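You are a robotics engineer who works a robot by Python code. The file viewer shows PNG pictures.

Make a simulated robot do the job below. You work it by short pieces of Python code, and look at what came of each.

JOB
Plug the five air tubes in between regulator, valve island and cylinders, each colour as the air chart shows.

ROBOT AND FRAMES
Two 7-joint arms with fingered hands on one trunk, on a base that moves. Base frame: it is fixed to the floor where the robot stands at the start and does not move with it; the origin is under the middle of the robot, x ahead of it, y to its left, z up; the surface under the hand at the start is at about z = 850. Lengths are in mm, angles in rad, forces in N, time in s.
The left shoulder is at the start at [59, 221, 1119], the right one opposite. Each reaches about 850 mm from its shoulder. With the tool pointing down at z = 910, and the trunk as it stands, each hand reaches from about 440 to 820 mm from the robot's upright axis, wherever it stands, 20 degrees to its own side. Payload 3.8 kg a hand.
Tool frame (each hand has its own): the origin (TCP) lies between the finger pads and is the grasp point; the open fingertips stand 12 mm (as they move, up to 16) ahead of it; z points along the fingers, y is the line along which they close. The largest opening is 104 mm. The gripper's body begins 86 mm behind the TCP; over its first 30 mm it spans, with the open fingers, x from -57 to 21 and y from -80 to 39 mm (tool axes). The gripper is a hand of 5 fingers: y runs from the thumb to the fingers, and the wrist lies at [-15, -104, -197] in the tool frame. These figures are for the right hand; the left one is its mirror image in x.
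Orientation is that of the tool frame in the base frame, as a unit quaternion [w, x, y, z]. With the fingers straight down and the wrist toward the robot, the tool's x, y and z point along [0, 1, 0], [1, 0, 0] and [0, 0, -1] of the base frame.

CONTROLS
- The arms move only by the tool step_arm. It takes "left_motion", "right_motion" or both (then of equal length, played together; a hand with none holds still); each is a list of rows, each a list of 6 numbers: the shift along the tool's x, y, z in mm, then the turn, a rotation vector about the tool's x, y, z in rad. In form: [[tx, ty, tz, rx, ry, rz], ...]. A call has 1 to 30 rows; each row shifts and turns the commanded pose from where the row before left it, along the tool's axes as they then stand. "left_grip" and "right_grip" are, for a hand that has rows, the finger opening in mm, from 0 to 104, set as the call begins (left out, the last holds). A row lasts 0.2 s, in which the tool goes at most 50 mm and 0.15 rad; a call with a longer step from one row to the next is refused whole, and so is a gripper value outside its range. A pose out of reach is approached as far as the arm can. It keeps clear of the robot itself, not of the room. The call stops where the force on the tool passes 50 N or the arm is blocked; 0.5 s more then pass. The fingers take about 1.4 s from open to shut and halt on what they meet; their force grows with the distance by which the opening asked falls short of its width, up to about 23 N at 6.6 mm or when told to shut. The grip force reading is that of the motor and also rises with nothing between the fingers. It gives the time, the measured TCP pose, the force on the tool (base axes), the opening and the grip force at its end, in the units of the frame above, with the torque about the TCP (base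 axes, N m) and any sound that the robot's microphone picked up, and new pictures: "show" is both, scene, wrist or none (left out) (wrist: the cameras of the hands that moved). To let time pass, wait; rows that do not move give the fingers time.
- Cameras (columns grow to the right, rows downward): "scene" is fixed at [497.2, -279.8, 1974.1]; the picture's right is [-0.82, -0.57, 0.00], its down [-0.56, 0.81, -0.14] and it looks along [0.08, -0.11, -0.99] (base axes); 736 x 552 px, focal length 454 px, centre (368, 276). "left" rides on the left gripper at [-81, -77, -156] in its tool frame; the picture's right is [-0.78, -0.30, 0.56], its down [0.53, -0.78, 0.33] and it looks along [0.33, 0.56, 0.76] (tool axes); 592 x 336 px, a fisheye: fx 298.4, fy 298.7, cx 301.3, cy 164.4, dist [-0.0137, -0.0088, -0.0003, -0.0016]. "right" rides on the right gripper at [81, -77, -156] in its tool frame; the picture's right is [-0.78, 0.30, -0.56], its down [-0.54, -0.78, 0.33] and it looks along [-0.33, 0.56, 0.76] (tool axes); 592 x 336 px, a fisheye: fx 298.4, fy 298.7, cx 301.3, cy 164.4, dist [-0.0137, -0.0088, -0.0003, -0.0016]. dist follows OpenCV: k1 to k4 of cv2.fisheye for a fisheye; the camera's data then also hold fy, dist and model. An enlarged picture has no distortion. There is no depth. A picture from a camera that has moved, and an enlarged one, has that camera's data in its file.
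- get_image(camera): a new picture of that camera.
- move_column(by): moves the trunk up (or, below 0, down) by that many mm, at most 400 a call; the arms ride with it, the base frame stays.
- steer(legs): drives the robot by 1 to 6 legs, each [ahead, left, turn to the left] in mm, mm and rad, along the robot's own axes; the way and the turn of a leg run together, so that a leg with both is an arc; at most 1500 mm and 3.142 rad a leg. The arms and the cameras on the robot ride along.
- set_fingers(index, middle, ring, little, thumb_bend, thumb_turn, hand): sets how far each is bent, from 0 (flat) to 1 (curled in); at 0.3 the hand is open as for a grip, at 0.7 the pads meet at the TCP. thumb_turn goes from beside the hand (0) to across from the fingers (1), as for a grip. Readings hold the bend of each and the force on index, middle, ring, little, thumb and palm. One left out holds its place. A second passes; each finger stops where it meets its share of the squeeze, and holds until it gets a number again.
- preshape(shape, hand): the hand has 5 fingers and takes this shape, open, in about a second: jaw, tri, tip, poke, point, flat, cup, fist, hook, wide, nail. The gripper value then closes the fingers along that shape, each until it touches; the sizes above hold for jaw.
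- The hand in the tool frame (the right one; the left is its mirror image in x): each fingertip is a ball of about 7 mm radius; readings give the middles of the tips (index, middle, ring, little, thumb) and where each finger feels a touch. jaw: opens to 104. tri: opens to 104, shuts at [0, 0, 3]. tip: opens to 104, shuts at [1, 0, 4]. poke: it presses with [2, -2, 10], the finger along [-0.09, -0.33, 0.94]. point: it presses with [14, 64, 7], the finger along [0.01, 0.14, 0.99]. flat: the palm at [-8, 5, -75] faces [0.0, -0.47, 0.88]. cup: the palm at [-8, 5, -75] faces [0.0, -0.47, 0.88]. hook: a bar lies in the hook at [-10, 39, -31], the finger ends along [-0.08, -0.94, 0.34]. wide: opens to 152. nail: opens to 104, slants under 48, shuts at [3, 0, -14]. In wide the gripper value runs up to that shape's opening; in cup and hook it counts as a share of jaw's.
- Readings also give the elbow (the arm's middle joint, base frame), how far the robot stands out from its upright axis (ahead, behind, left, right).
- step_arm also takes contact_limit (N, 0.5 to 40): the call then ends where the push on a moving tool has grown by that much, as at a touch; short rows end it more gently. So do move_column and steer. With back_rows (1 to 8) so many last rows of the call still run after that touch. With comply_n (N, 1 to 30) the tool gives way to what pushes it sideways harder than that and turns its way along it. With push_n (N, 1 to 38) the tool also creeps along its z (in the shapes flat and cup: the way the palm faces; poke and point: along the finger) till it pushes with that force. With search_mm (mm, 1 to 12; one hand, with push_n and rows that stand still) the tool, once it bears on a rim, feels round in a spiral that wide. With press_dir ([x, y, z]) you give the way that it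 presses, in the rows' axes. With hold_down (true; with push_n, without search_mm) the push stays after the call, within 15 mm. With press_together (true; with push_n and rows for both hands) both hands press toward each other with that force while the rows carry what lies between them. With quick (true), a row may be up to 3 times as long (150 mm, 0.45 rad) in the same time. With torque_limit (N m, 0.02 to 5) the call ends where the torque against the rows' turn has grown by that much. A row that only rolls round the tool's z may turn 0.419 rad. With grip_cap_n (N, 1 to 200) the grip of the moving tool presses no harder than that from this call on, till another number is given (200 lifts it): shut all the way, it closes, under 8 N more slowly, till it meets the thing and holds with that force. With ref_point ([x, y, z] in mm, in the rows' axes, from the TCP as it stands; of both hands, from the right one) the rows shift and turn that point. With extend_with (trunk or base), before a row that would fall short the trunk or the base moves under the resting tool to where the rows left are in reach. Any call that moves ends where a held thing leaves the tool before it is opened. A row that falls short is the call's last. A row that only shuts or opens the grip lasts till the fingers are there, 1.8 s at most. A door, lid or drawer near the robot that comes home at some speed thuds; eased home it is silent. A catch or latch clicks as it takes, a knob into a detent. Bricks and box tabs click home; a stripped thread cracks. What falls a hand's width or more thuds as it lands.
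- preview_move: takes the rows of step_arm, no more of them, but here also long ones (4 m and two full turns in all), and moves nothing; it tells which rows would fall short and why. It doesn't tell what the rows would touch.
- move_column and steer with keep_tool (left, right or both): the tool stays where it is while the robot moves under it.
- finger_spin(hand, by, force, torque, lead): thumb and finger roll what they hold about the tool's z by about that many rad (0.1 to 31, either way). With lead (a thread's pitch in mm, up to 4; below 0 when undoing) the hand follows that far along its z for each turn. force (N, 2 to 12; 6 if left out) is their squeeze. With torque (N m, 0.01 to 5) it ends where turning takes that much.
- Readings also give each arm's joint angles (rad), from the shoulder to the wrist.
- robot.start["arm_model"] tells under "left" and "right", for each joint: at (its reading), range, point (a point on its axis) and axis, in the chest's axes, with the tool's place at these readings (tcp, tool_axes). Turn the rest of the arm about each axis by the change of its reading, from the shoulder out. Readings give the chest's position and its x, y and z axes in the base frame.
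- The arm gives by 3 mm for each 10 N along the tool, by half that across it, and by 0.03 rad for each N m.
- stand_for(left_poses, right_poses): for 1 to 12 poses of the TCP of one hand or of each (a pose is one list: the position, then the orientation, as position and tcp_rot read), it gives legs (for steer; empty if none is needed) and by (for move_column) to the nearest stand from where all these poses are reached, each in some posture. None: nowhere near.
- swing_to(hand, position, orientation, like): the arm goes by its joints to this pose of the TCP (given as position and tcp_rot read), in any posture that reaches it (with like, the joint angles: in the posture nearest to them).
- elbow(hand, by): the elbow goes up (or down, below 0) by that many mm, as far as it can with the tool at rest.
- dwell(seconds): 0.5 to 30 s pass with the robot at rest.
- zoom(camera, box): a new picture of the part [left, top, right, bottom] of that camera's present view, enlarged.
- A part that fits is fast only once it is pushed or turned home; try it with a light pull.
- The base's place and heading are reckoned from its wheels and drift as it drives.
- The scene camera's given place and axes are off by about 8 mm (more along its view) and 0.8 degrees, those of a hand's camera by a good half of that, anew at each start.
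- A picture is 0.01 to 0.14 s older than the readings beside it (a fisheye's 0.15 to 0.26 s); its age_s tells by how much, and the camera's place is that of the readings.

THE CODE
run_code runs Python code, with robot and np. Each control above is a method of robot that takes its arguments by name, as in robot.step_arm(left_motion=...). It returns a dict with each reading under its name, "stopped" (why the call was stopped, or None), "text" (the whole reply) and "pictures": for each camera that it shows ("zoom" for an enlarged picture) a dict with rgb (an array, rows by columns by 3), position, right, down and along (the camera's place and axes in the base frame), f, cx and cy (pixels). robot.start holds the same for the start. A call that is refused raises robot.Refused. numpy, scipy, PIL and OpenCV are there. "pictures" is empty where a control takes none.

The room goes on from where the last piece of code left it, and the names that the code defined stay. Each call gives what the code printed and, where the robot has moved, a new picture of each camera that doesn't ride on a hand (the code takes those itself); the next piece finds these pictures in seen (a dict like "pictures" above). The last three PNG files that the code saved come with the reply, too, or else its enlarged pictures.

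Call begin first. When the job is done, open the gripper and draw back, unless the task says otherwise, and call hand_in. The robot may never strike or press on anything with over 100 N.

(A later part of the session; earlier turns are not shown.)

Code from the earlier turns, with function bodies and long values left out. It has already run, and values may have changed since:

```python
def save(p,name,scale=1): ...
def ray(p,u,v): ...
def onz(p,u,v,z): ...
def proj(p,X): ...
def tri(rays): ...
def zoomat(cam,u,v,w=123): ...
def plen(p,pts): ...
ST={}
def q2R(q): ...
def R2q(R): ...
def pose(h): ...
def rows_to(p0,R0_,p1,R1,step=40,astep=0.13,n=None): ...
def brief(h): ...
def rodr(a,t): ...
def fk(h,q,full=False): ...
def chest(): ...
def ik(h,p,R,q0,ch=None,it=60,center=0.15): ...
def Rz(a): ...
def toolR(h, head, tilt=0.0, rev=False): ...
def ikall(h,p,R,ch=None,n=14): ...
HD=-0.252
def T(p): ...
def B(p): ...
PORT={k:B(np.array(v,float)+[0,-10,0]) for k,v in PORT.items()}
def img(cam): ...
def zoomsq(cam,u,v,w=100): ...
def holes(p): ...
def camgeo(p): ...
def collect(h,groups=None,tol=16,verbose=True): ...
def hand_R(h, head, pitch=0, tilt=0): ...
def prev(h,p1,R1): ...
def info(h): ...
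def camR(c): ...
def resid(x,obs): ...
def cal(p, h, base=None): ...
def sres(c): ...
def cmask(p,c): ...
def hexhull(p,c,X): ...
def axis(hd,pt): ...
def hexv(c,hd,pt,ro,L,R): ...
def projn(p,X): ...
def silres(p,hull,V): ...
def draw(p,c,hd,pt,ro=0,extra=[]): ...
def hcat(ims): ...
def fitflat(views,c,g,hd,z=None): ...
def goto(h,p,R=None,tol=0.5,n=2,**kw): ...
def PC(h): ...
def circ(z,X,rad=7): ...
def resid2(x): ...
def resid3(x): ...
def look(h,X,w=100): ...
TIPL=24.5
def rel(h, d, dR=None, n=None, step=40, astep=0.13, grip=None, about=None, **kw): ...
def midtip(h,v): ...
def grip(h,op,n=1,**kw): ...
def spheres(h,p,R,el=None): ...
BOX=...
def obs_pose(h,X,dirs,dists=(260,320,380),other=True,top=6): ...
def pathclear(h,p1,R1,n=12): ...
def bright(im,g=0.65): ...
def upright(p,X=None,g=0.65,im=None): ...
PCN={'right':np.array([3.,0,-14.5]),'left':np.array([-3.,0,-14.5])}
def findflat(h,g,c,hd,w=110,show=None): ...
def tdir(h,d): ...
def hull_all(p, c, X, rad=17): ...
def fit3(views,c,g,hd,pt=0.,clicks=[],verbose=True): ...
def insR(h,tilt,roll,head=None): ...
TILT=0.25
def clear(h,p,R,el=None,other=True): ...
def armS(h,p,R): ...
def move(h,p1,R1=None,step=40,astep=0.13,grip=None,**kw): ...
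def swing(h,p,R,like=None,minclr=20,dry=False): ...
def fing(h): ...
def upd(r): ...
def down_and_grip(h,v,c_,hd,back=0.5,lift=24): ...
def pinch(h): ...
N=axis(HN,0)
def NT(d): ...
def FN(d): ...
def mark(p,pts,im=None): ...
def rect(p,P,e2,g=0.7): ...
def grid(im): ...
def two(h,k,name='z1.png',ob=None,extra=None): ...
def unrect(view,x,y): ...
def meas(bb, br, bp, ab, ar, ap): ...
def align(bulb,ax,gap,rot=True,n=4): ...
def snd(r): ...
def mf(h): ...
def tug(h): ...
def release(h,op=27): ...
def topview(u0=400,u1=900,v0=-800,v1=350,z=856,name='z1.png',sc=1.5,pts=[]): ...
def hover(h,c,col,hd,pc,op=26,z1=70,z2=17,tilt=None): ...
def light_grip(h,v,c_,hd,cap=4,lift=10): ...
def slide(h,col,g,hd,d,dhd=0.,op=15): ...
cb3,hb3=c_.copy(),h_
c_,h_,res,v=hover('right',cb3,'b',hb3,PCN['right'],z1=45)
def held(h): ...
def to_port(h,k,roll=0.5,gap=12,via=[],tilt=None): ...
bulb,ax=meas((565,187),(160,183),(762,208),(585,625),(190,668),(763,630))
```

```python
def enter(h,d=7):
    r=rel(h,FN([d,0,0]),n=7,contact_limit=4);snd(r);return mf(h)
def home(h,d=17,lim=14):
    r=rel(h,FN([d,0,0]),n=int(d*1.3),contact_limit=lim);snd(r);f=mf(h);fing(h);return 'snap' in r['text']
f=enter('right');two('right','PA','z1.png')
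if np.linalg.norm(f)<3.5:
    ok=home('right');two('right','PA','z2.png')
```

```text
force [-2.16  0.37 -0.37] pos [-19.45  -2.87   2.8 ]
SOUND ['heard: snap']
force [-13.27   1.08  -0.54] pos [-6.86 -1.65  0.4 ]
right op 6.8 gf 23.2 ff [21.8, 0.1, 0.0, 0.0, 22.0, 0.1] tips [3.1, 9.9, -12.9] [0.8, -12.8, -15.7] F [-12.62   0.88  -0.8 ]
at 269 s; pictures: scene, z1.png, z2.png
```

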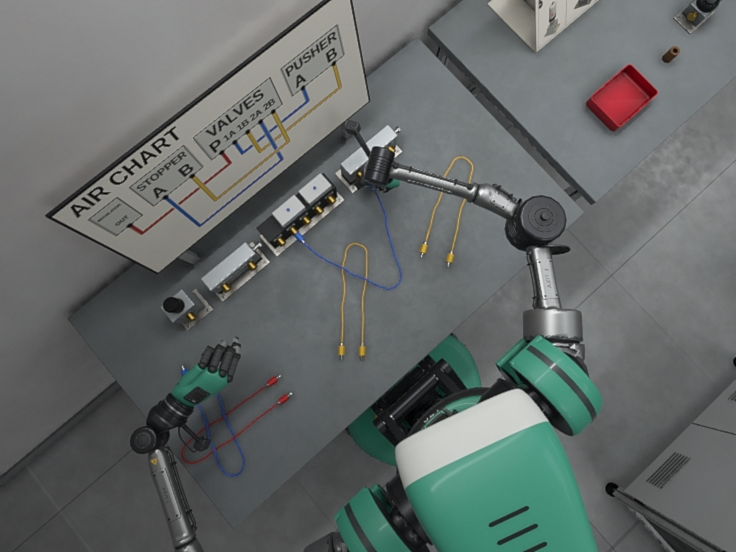

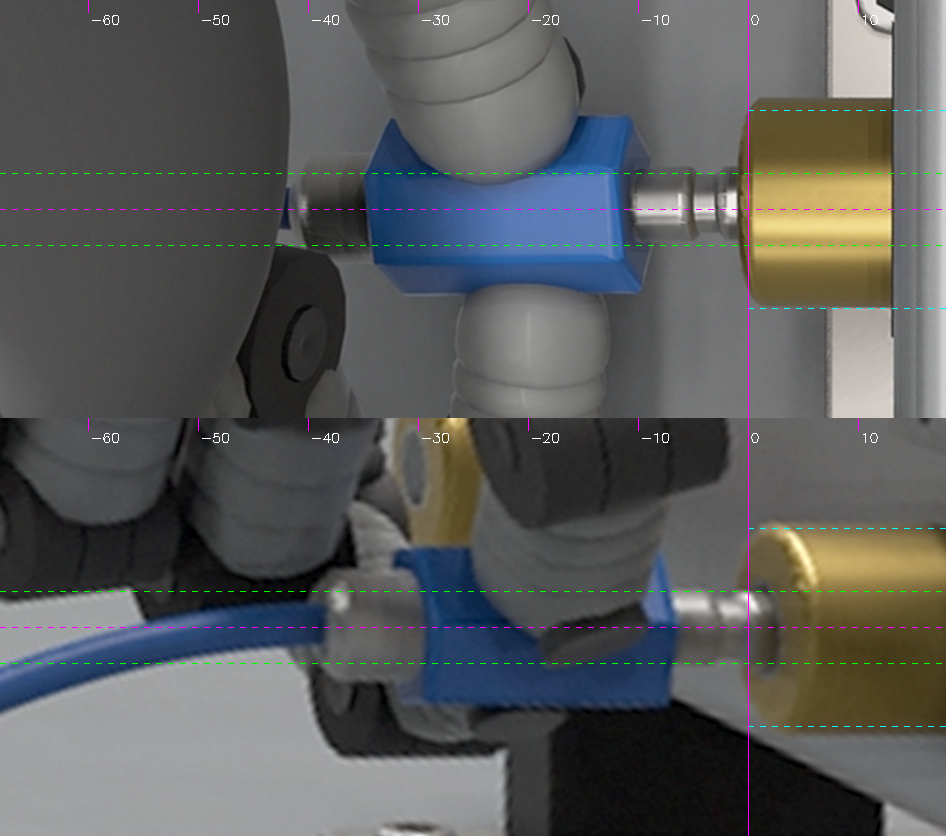

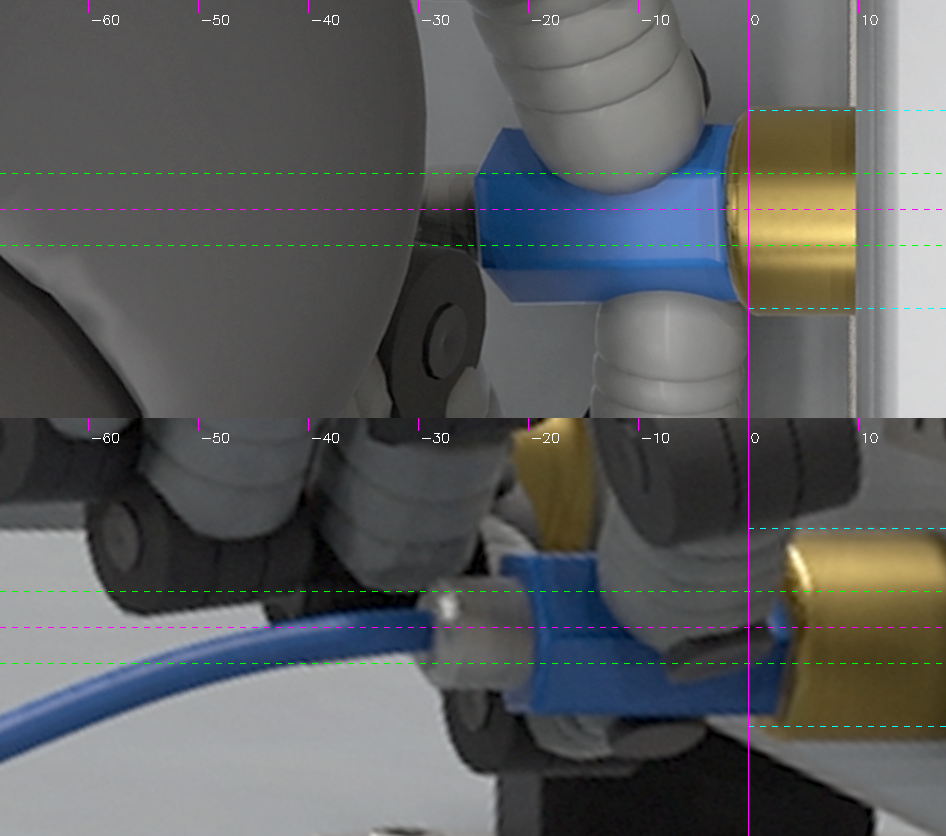

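```python
f=tug('right')
release('right')
move('right',B([720,-600,1010]),hand_R('right',-0.2,0.1));info('right')
topview(450,900,-750,0,sc=1.8)
```

```text
force [-13.28   0.47  -1.49] pos [-6.98 -1.58  0.4 ]
force [-11.58   0.43  -0.04] pos [-7.2  -1.4   0.31]
force [-8.37  2.68 -0.26] pos [-8.14 -0.92  0.42]
force [-6.45  2.4  -0.34] pos [-8.46 -0.9   0.42]
force [-3.46  2.26  0.07] pos [-9.45 -2.28  0.52]
force [-2.08  2.51  0.04] pos [-9.59 -2.24  0.4 ]
force [0.69 2.56 0.06] pos [-9.23 -1.63  1.  ]
force [1.96 2.8  0.47] pos [-9.32 -1.65  0.9 ]
force [3.26 1.65 0.01] pos [-9.69 -1.44  0.9 ]
right op 27.7 gf 0.0 ff [0.0, 0.1, 0.0, 0.1, 0.0, 0.0] tips [1.4, 20.5, -14.1] [2.3, -21.8, -14.4] F [0.24 0.68 0.1 ]
right T [ 799.69 -425.65  946.3 ] F [-0.75  0.12  0.  ] op 27.2 gf 0.0 q [ 1.72  0.94 -1.42  1.57  1.35 -1.69  2.32] el [ 467.38 -591.65 1122.  ] 
right T [ 719.38 -600.6  1008.2 ] F [ 0.02  0.32 -0.1 ] op 27.2 gf 0.0 q [ 1.78  1.66 -1.39  1.97  1.28 -1.12  0.58] el [ 283.51 -670.8  1125.5 ]
at 286 s; pictures: scene, z1.png
```

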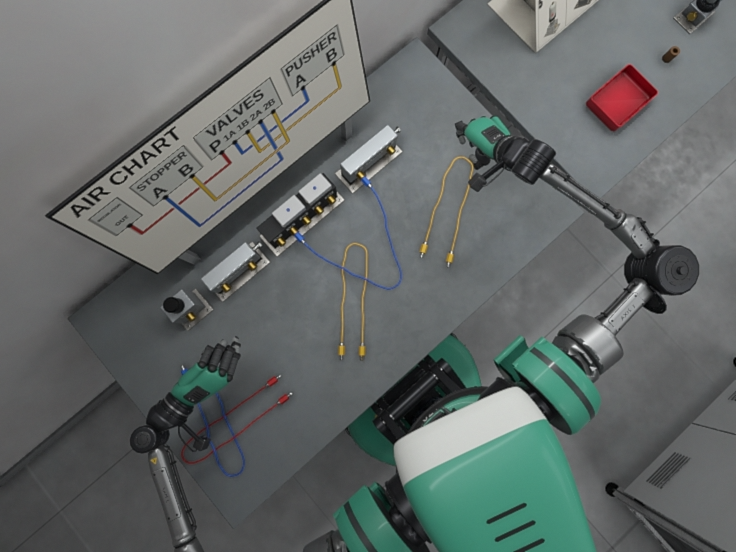

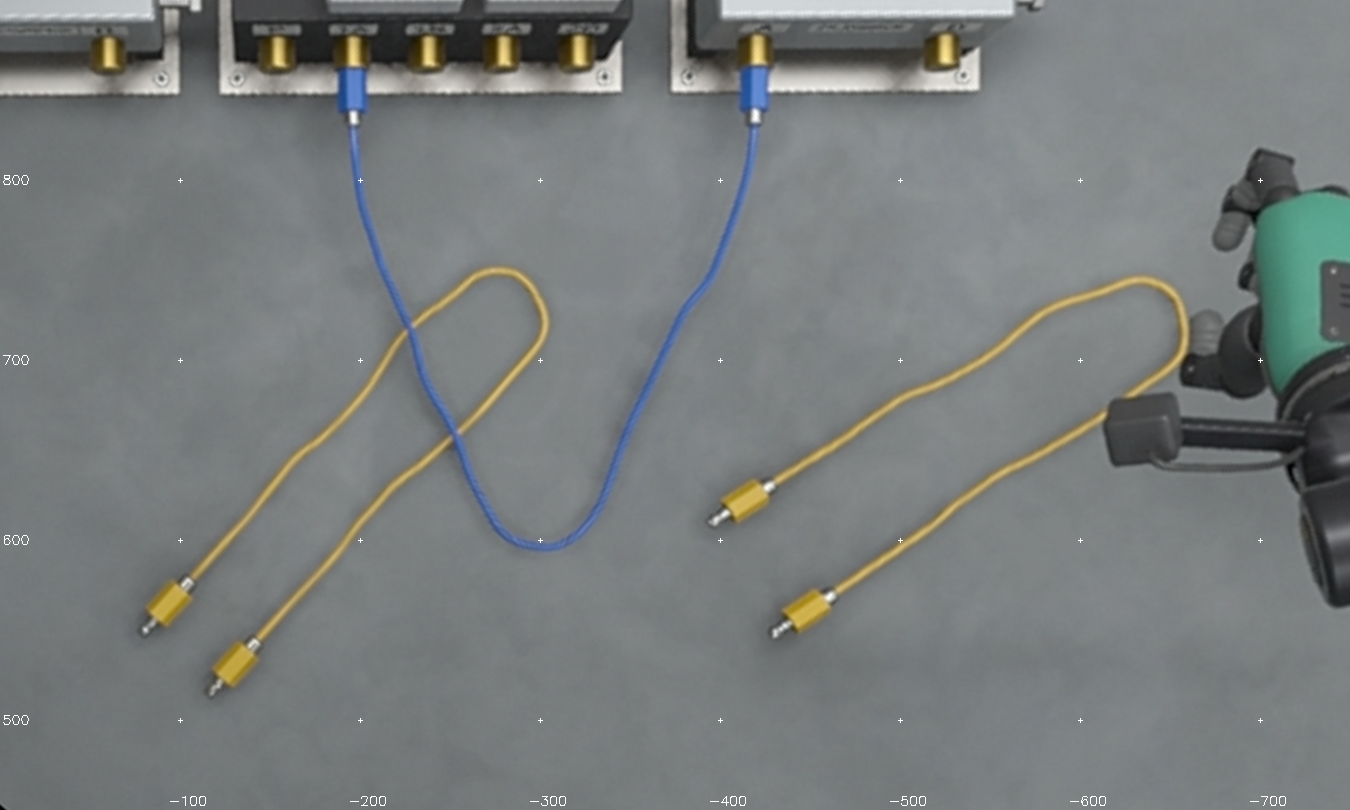

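```python
cy,hy,res,vs=findflat('scene',B([622,-415,857]),'y',HD+2.1,70)
c_,h_,res,v=hover('right',cy,'y',hy,PCN['right'],op=24)
a=look('left',c_+[0,0,10],50)
save(hcat([bright(v['ov']),v['full'],upright(a)]),'z1.png')
```

```text
scene plug [ 620.89 -413.42  857.  ] hd 2.135 roll -0.10 res 0.18
right T [ 620.67 -415.36  858.2 ] F [-0.75  0.12 -0.2 ] op 23.3 gf 0.0 q [ 1.52  1.66 -1.59  2.19  1.76 -0.72 -0.09] el [ 276.21 -671.33 1118.1 ] 
right plug [ 621.88 -413.53  857.  ] hd 2.143 roll 0.00 res 0.11
mid-plug [-2.58 -2.7  15.27] dhd 0.008
at 289 s; pictures: scene, z1.png
```

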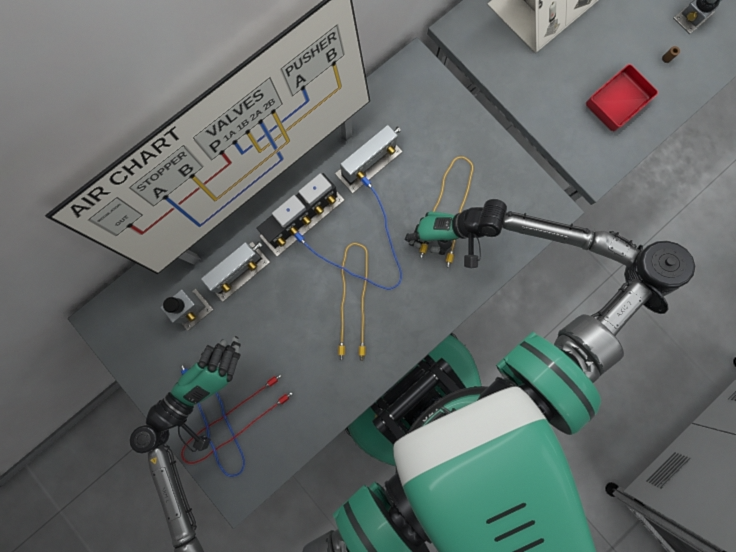

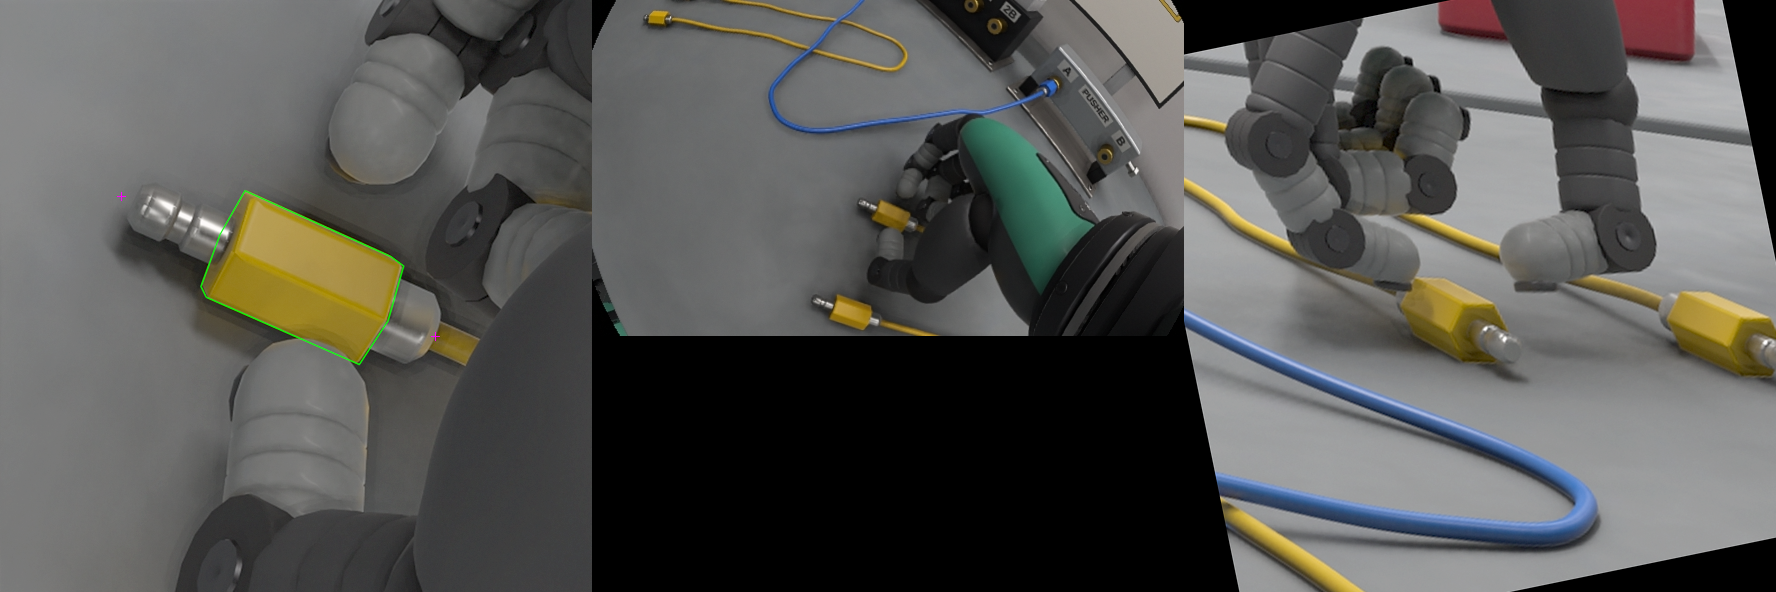

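```python
def wp(h,P,hd,roll=0,tilt=None):
    R=insR(h,TILT if tilt is None else tilt,roll,HD+hd);return B(P)-R@PCN[h],R
b0=down_and_grip('right',v,c_,h_,back=2)
if held('right'):
    if to_port('right','PB',via=[wp('right',[630,-405,925],2.0),wp('right',[720,-430,935],1.2,0.2),wp('right',[785,-485,920],0.4,0.4)]): two('right','PB')
```

```text
STOPPED stopped in row 9 (right hand): the force on the tool changed by as much as was asked; the commanded pose now lies on the row's line, as far along as the tool got
right op 24.2 gf 0.2 ff [0.5, 0.0, 0.0, 0.1, 0.5, 0.0] tips [2.8, 18.3, -12.9] [1.9, -19.9, -15.5] F [-0.15  0.58  1.1 ]
 touch [[-1.7, 14.3, -7.5], None, None, None, [-2.0, -23.8, -7.3]] z 843.7
right op 11.8 gf 4.6 ff [6.6, 0.0, 0.0, 0.0, 8.0, 0.1] tips [4.0, 12.1, -14.3] [2.7, -14.4, -15.7] F [-0.85 -0.32  3.6 ]
right op 6.8 gf 10.0 ff [8.9, 0.0, 0.0, 0.0, 9.7, 0.1] tips [3.0, 10.4, -13.0] [1.7, -14.1, -14.4] F [ 0.13 -0.9  -0.8 ]
 touch [[3.1, 5.3, -14.3], None, None, None, [2.4, -9.1, -13.0]]
right T [ 814.12 -502.17  888.1 ] F [-0.61  0.36  0.7 ] op 6.7 gf 10.0 q [ 1.61  1.1  -1.44  1.56  1.24 -1.44  2.21] el [ 435.82 -621.05 1098.7 ] 
right op 6.7 gf 10.0 ff [9.5, 0.0, 0.0, 0.0, 10.2, 0.0] tips [3.0, 10.4, -13.0] [3.0, -13.7, -15.3] F [-0.61  0.36  0.7 ]
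at 307 s; pictures: scene, z1.png
```

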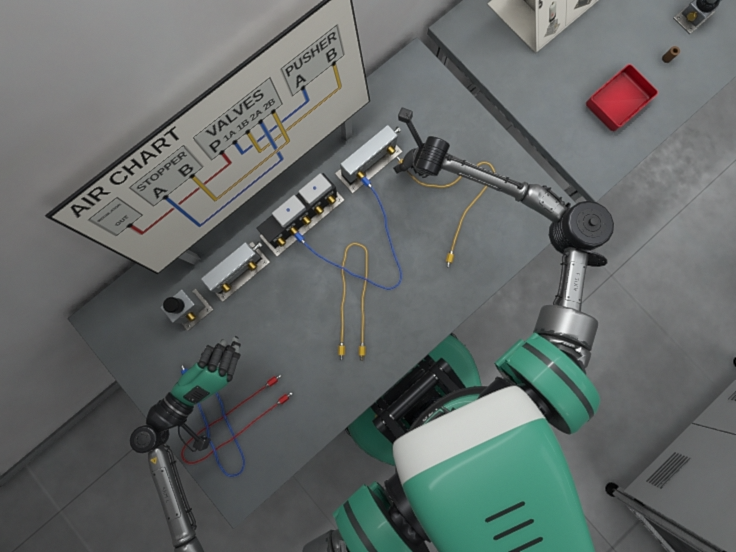

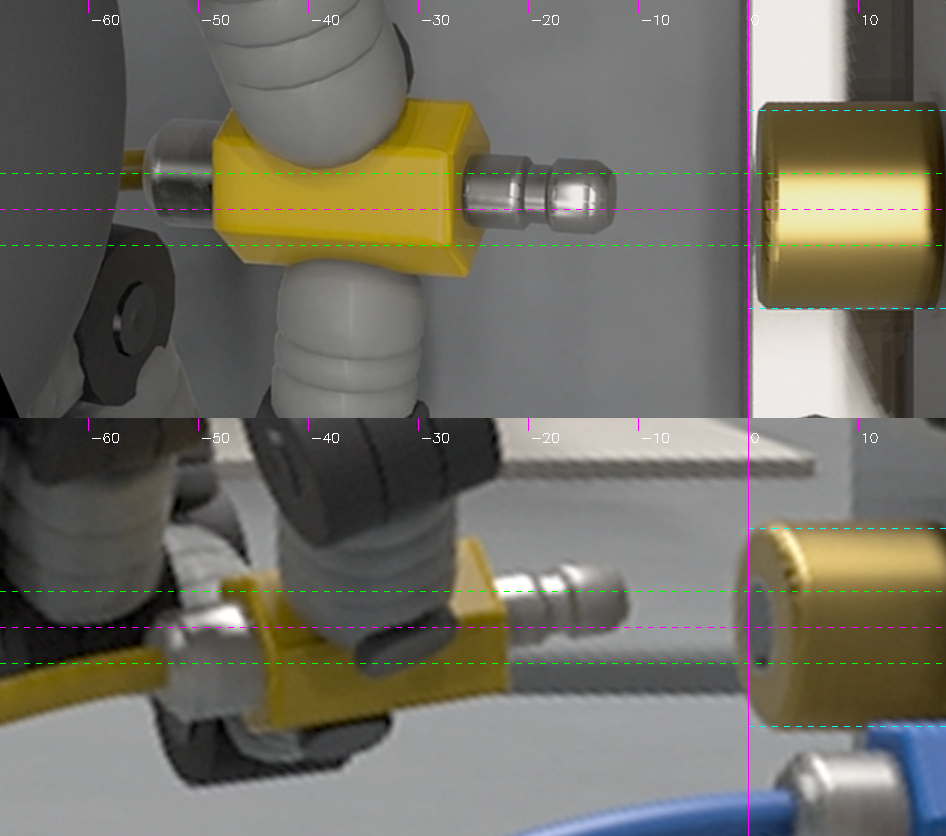

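```python
bulb,ax=meas((580,196),(180,172),(760,205),(595,598),(208,662),(760,626))
align(bulb,ax,3);info('right');two('right','PB')
```

```text
bulb [-15.74   0.82   2.7 ] miss 0.48 axis [98.64 -6.63 15.03]
right T [ 820.59 -504.01  887.1 ] F [-0.12  0.07 -0.2 ] op 6.7 gf 10.3 q [ 1.64  0.97 -1.43  1.34  1.32 -1.56  2.02] el [ 465.76 -598.16 1100.6 ]
at 309 s; pictures: scene, z1.png
```

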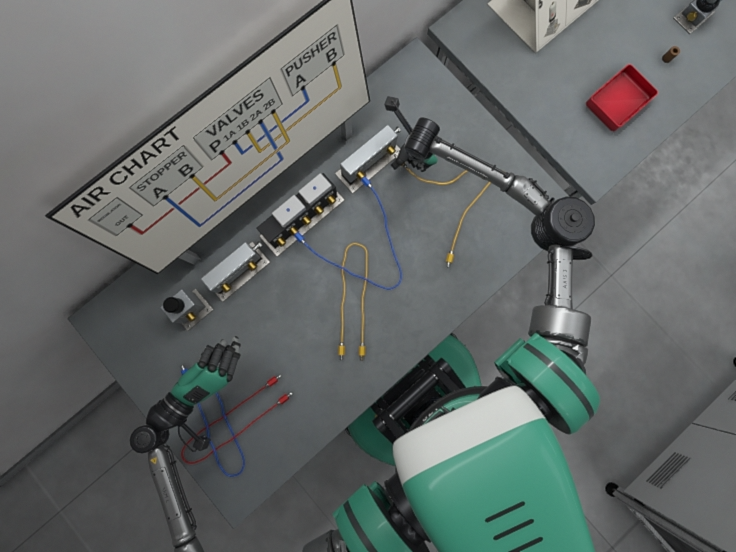

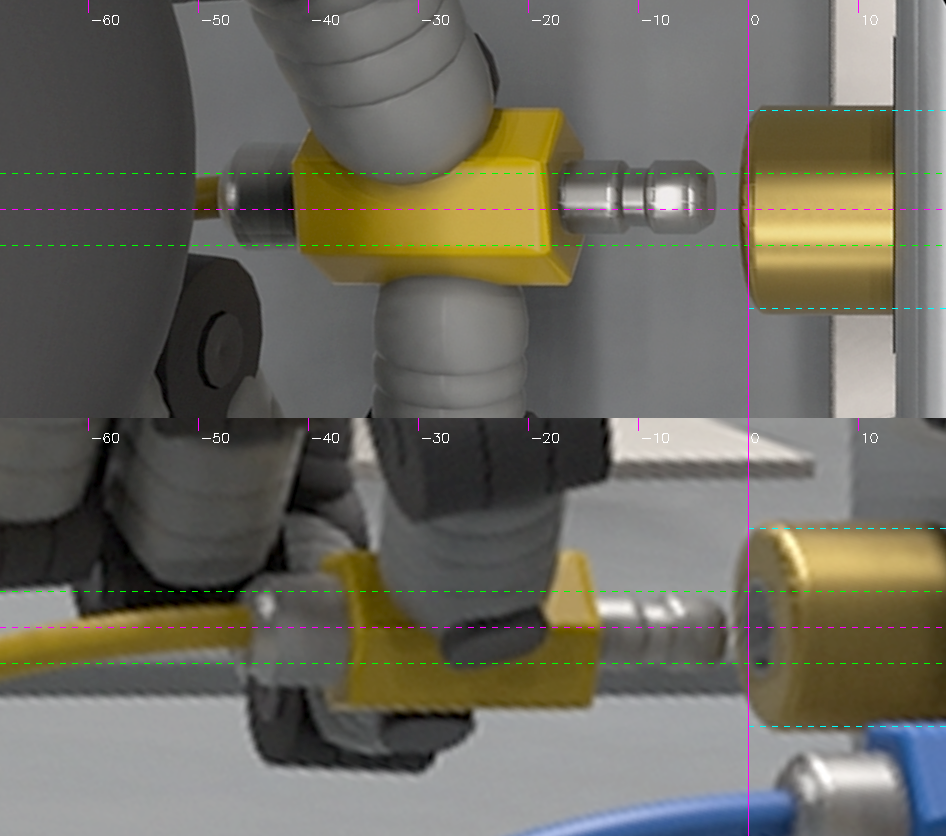

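```python
rel('right',FN([1.5,-1.1,0.2]),n=1)
f=enter('right',5.5);two('right','PB','z1.png')
if np.linalg.norm(f)<3.5:
    ok=home('right');two('right','PB','z2.png')
```

```text
force [-1.99 -0.16 -0.37] pos [-21.83  -2.49   0.87]
STOPPED stopped in row 19 (right hand): the force on the tool changed by as much as was asked; the commanded pose now lies on the row's line, as far along as the tool got
force [-7.97  1.24 -1.38] pos [-14.39  -1.74   0.97]
right op 6.4 gf 22.8 ff [20.2, 0.0, 0.1, 0.1, 22.7, 0.1] tips [3.8, 9.4, -14.0] [2.4, -12.8, -16.1] F [-7.   1.5 -1.4]
at 317 s; pictures: scene, z1.png, z2.png
```

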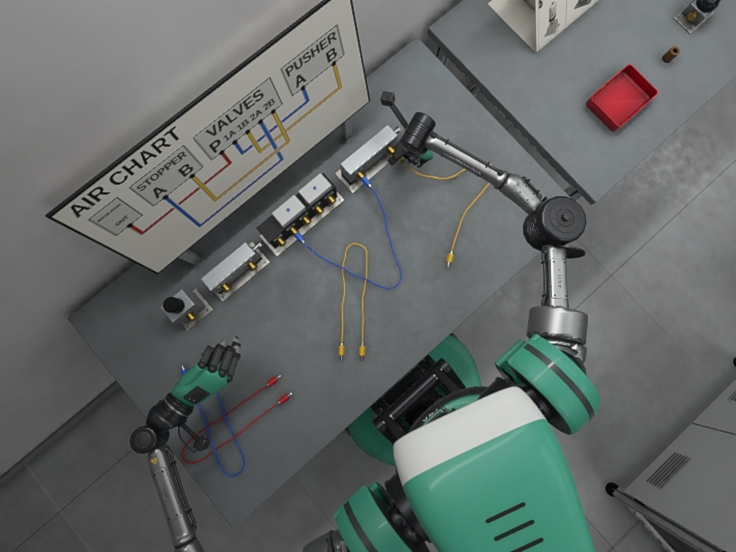

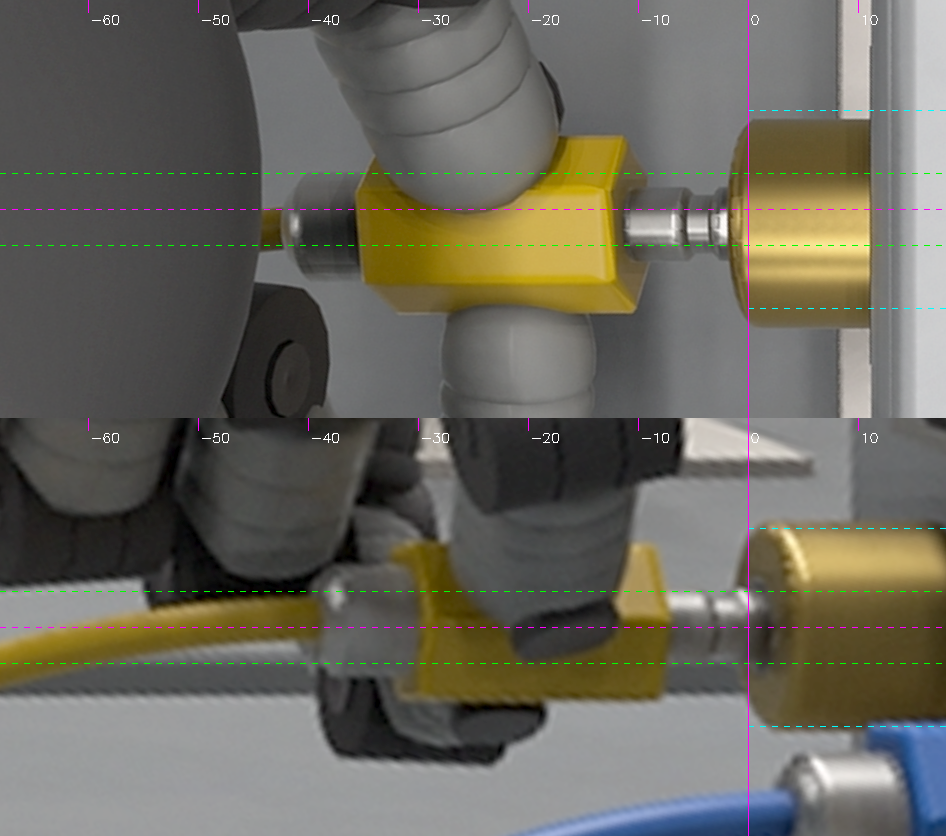

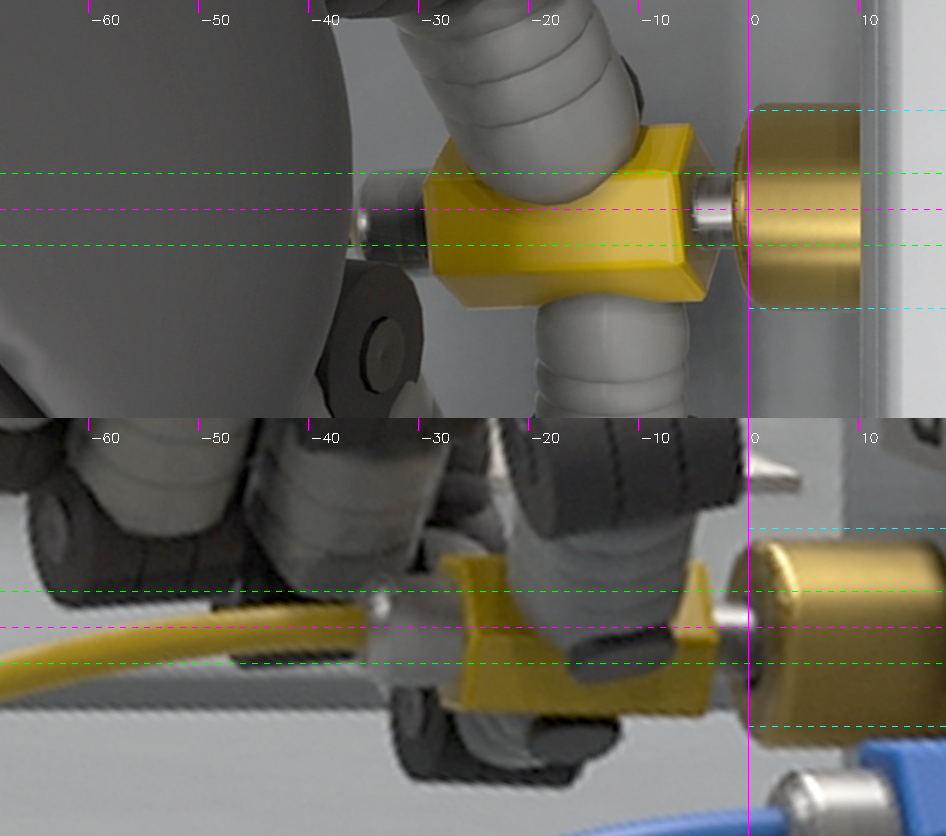

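```python
r=rel('right',FN([0,0.8,-0.7]),n=1);snd(r);mf('right')
ok=home('right',d=9,lim=14);two('right','PB','z2.png')
```

```text
force [-8.71  0.18 -0.37] pos [-14.13  -1.47   0.86]
SOUND ['heard: snap']
force [-16.22   2.07  -1.96] pos [-7.51 -1.11  1.48]
right op 6.6 gf 23.1 ff [19.8, 0.0, 0.0, 0.1, 21.5, 0.0] tips [3.8, 9.4, -14.0] [2.9, -11.9, -16.5] F [-16.59   0.68  -0.7 ]
at 321 s; pictures: scene, z2.png
```

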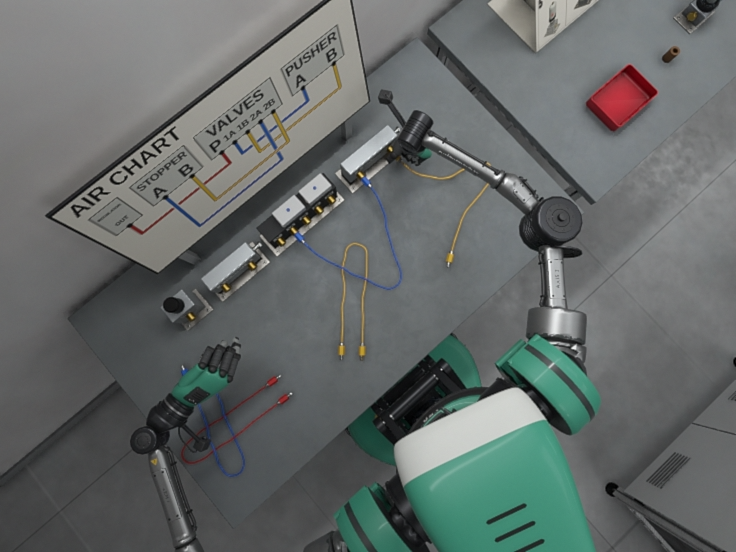

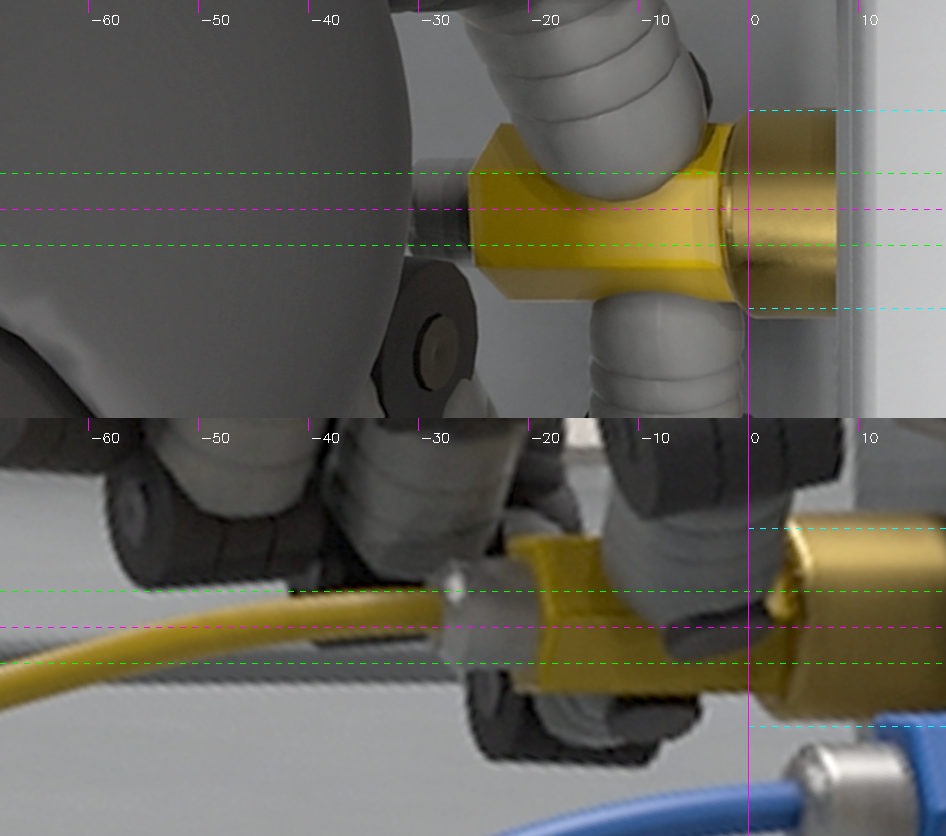

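```python
def tug(h):
    f=mf(h)
    for i in range(12):
        if f[0]>3:break
        r=rel(h,FN([-min(4,max(1.2,(3.5-f[0])*0.33)),0,0]),n=2);snd(r);f=mf(h)
    return f
f=tug('right')
release('right')
move('right',B([700,-560,1000]),hand_R('right',-0.2,0.1));info('right')
cy,hy,res,vs=findflat('right',B([560,-449,857]),'y',HD+2.1,110)
c_,h_,res,v=hover('right',cy,'y',hy,PCN['right'],op=26)
save(hcat([bright(v['ov']),v['full']]),'z1.png')
```

```text
force [-16.21   1.83  -1.86] pos [-7.48 -1.21  1.48]
force [-8.09  0.43 -1.73] pos [-9.83 -0.46  1.38]
force [-1.11 -1.37 -1.63] pos [-9.74 -0.66  1.27]
force [ 1.61 -0.76 -1.33] pos [-10.08  -1.27   0.56]
force [6.09 0.12 0.17] pos [-11.35  -0.63   0.18]
right op 28.1 gf 0.1 ff [0.0, 0.0, 0.0, 0.1, 0.1, 0.0] tips [2.3, 21.0, -13.8] [1.6, -22.1, -15.6] F [-0.22  0.87  0.  ]
right T [ 799.11 -525.65  943.1 ] F [-1.29  0.6   0.7 ] op 27.9 gf 0.1 q [ 1.69  1.05 -1.35  1.42  1.34 -1.69  1.99] el [ 447.22 -615.22 1112.4 ] 
right T [ 698.21 -560.92  999.2 ] F [-0.17  0.27 -0.2 ] op 27.9 gf 0.2 q [ 1.66  1.69 -1.28  2.13  1.23 -1.14  0.73] el [ 269.7  -668.88 1127.1 ] 
right plug [ 560.66 -448.88  857.  ] hd 2.158 roll -0.11 res 0.22
right T [ 559.72 -449.74  859.8 ] F [-0.34 -0.29 -0.2 ] op 27.0 gf 0.1 q [ 1.63  1.92 -1.71  2.31  1.87 -0.79 -0.31] el [ 205.1  -660.63 1120.9 ] 
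right plug [ 562.52 -448.89  857.  ] hd 2.166 roll -0.01 res 0.08
mid-plug [-3.07 -2.7  19.01] dhd 0.007
at 338 s; pictures: scene, z1.png
```

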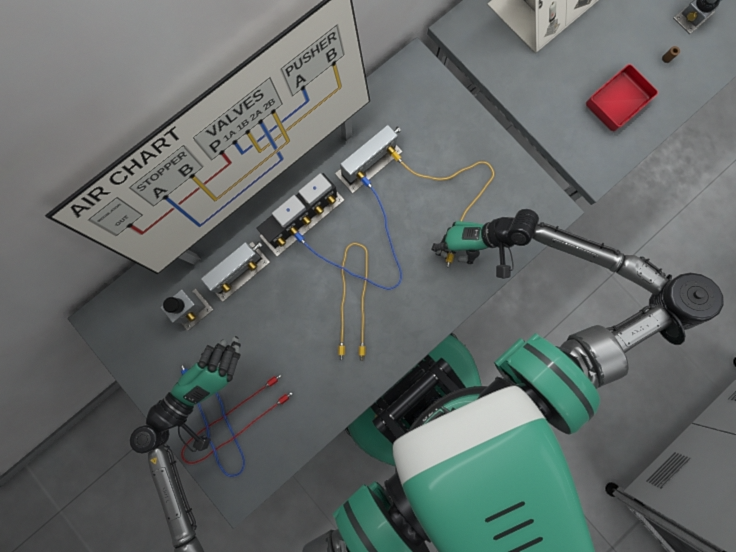

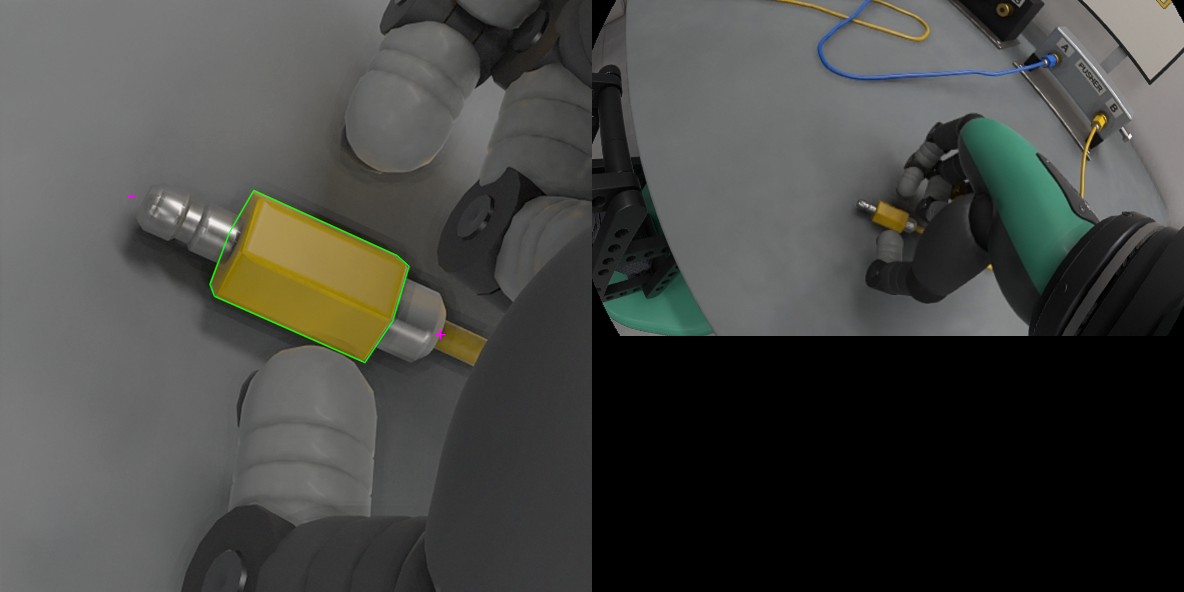

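```python
b0=down_and_grip('right',v,c_,h_,back=2)
if held('right'):
    if to_port('right','1B',roll=0.7,tilt=0.35,via=[wp('right',[570,-430,930],2.1),wp('right',[660,-320,955],1.3,0.2),wp('right',[770,-245,935],0.4,0.55)]): two('right','1B')
```

```text
STOPPED stopped in row 8 (right hand): the force on the tool changed by as much as was asked; the commanded pose now lies on the row's line, as far along as the tool got
right op 26.4 gf 0.1 ff [0.0, 0.0, 0.0, 0.0, 2.6, 0.0] tips [3.3, 19.9, -13.9] [1.6, -21.5, -15.6] F [-0.36 -1.02  3.2 ]
 touch [None, None, None, None, [-1.6, -21.4, -7.4]] z 842.6
right op 12.9 gf 4.7 ff [2.6, 0.0, 0.0, 0.0, 2.2, 0.0] tips [3.2, 12.2, -13.0] [2.9, -16.2, -13.8] F [ 1.25 -1.23  2.1 ]
right op 8.9 gf 10.7 ff [10.1, 0.0, 0.1, 0.0, 10.2, 0.0] tips [2.7, 9.7, -13.9] [2.8, -14.4, -14.6] F [-0.94 -0.76 -1.1 ]
 touch [[3.0, 6.4, -14.1], None, None, None, [2.5, -9.5, -14.4]]
right T [ 811.74 -225.42  888.9 ] F [-0.49  0.7  -0.7 ] op 8.2 gf 10.5 q [ 1.58  0.62 -1.42  1.62  1.22 -1.46  2.78] el [ 524.   -520.38 1078.2 ] 
right op 8.2 gf 10.5 ff [9.8, 0.0, 0.0, 0.1, 10.1, 0.0] tips [2.7, 9.7, -13.9] [3.3, -13.4, -14.5] F [-0.49  0.7  -0.7 ]
at 356 s; pictures: scene, z1.png
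```

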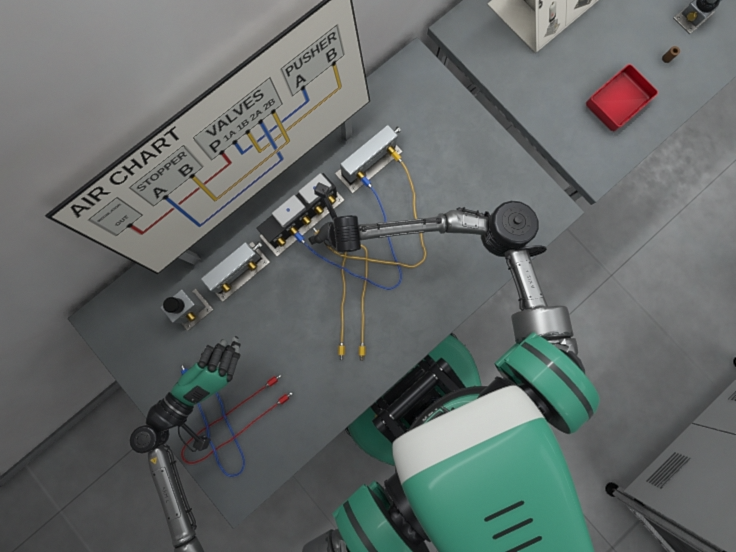

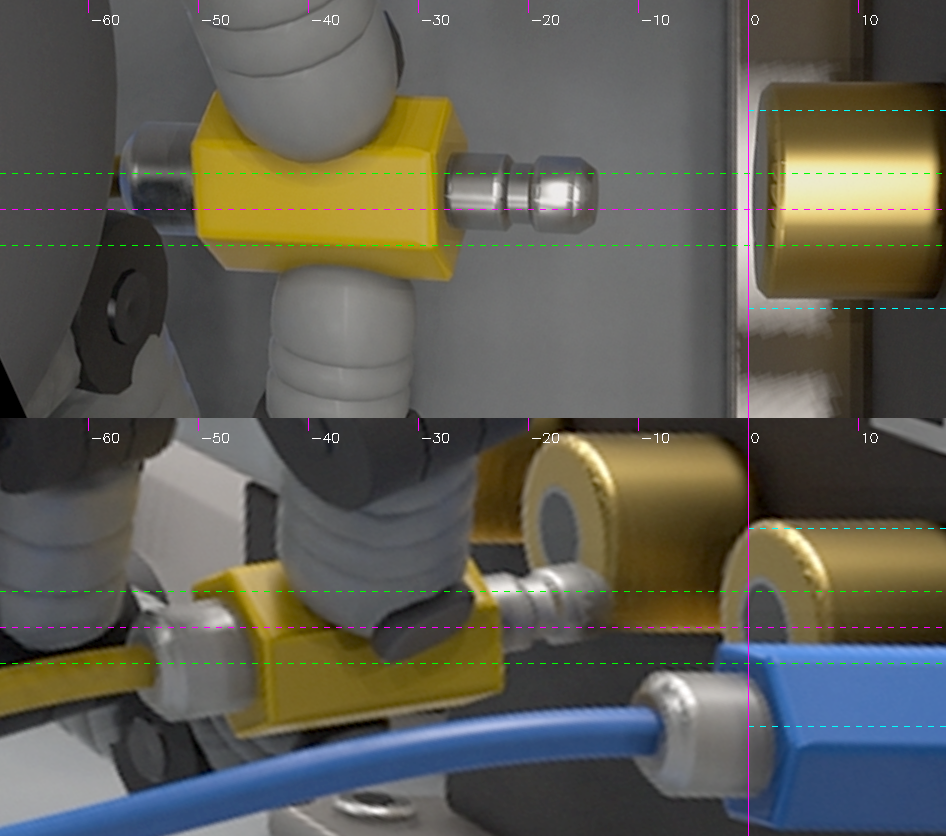

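```python
bulb,ax=meas((562,195),(155,178),(758,190),(578,600),(198,660),(764,628))
align(bulb,ax,3);info('right');two('right','1B')
```

```text
bulb [-17.21  -0.8    2.37] miss 0.61 axis [98.83 -7.51 13.31]
right T [ 822.44 -225.66  888.9 ] F [-1.11 -0.91  0.  ] op 8.1 gf 10.2 q [ 1.6   0.55 -1.39  1.43  1.34 -1.52  2.59] el [ 539.42 -501.23 1078.7 ]
at 357 s; pictures: scene, z1.png
```

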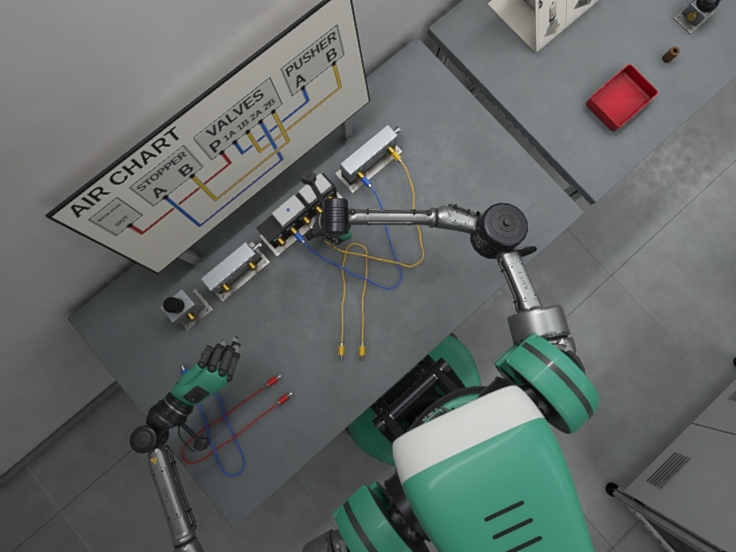

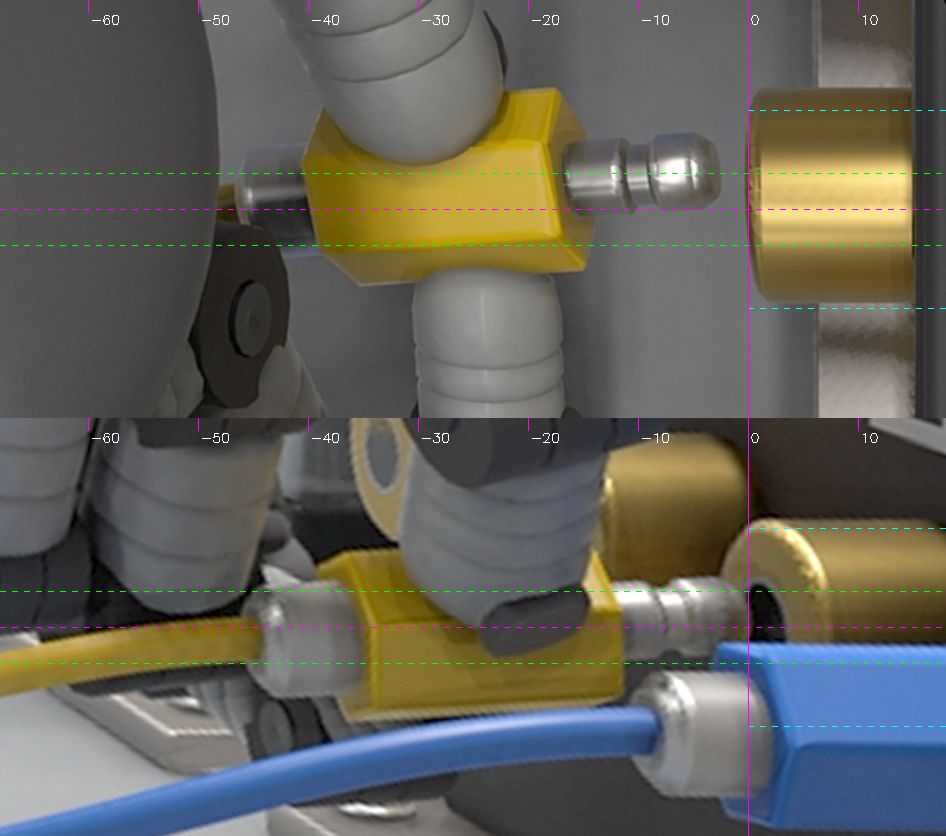

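```python
bulb,ax=meas((685,171),(275,201),(752,195),(705,614),(305,638),(764,628))
align(bulb,ax,2.5);info('right');fing('right');two('right','1B')
```

```text
bulb [-5.98  1.67  1.64] miss 0.19 axis [99.59  5.26  7.36]
right T [ 823.96 -227.95  888.4 ] F [0.12 0.34 0.3 ] op 8.1 gf 10.0 q [ 1.62  0.5  -1.4   1.34  1.41 -1.57  2.6 ] el [ 542.54 -490.1  1083.9 ] 
right op 8.1 gf 10.0 ff [9.5, 0.0, 0.0, 0.0, 9.8, 0.0] tips [4.3, 9.8, -13.7] [2.4, -12.9, -15.1] F [0.12 0.34 0.3 ]
at 359 s; pictures: scene, z1.png
```

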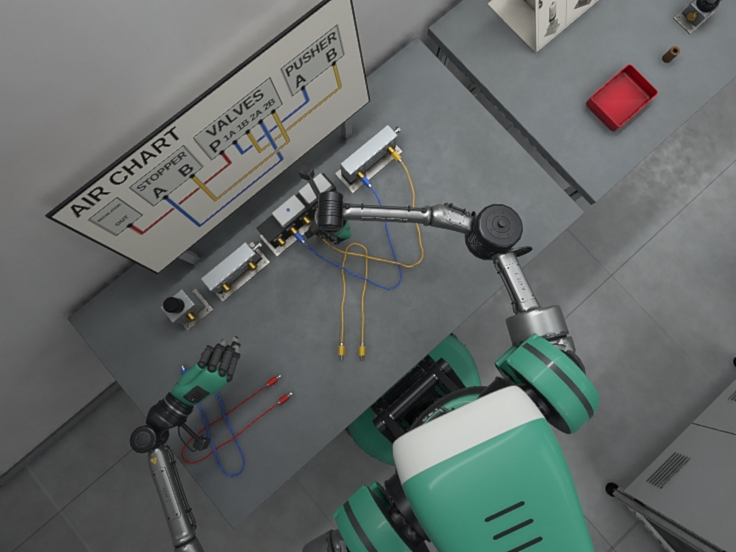

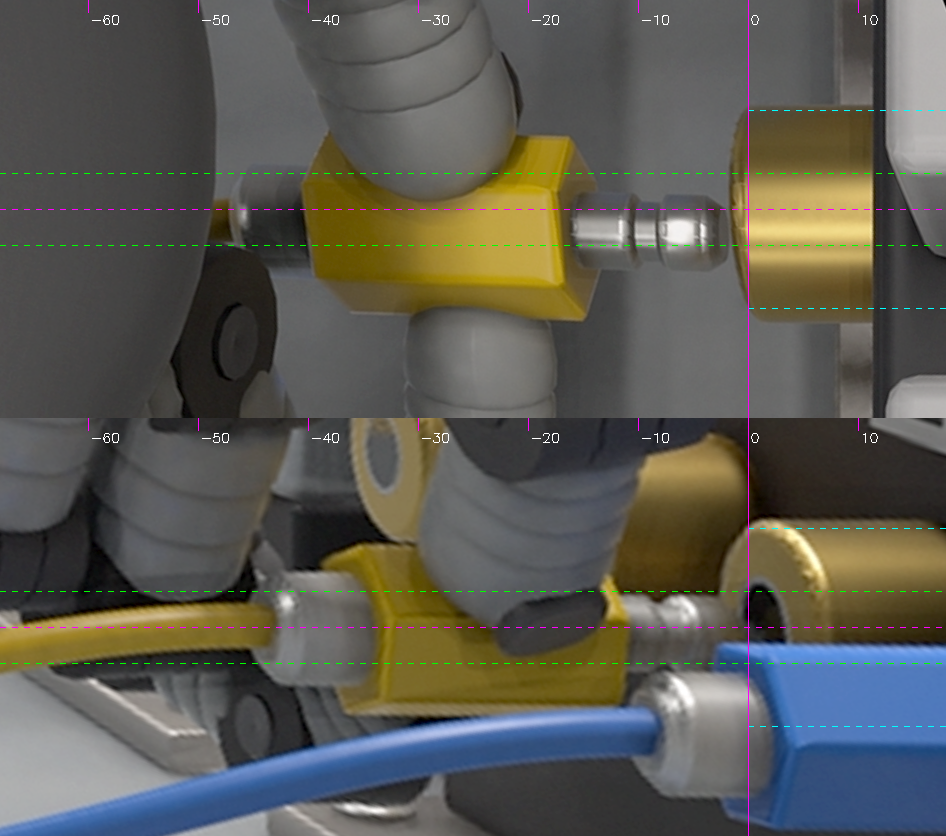

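```python
rel('right',FN([0.3,1.5,0.6]),n=2);upd(robot.dwell(seconds=0.7));two('right','1B')
```

```text
at 361 s; pictures: scene, z1.png
```

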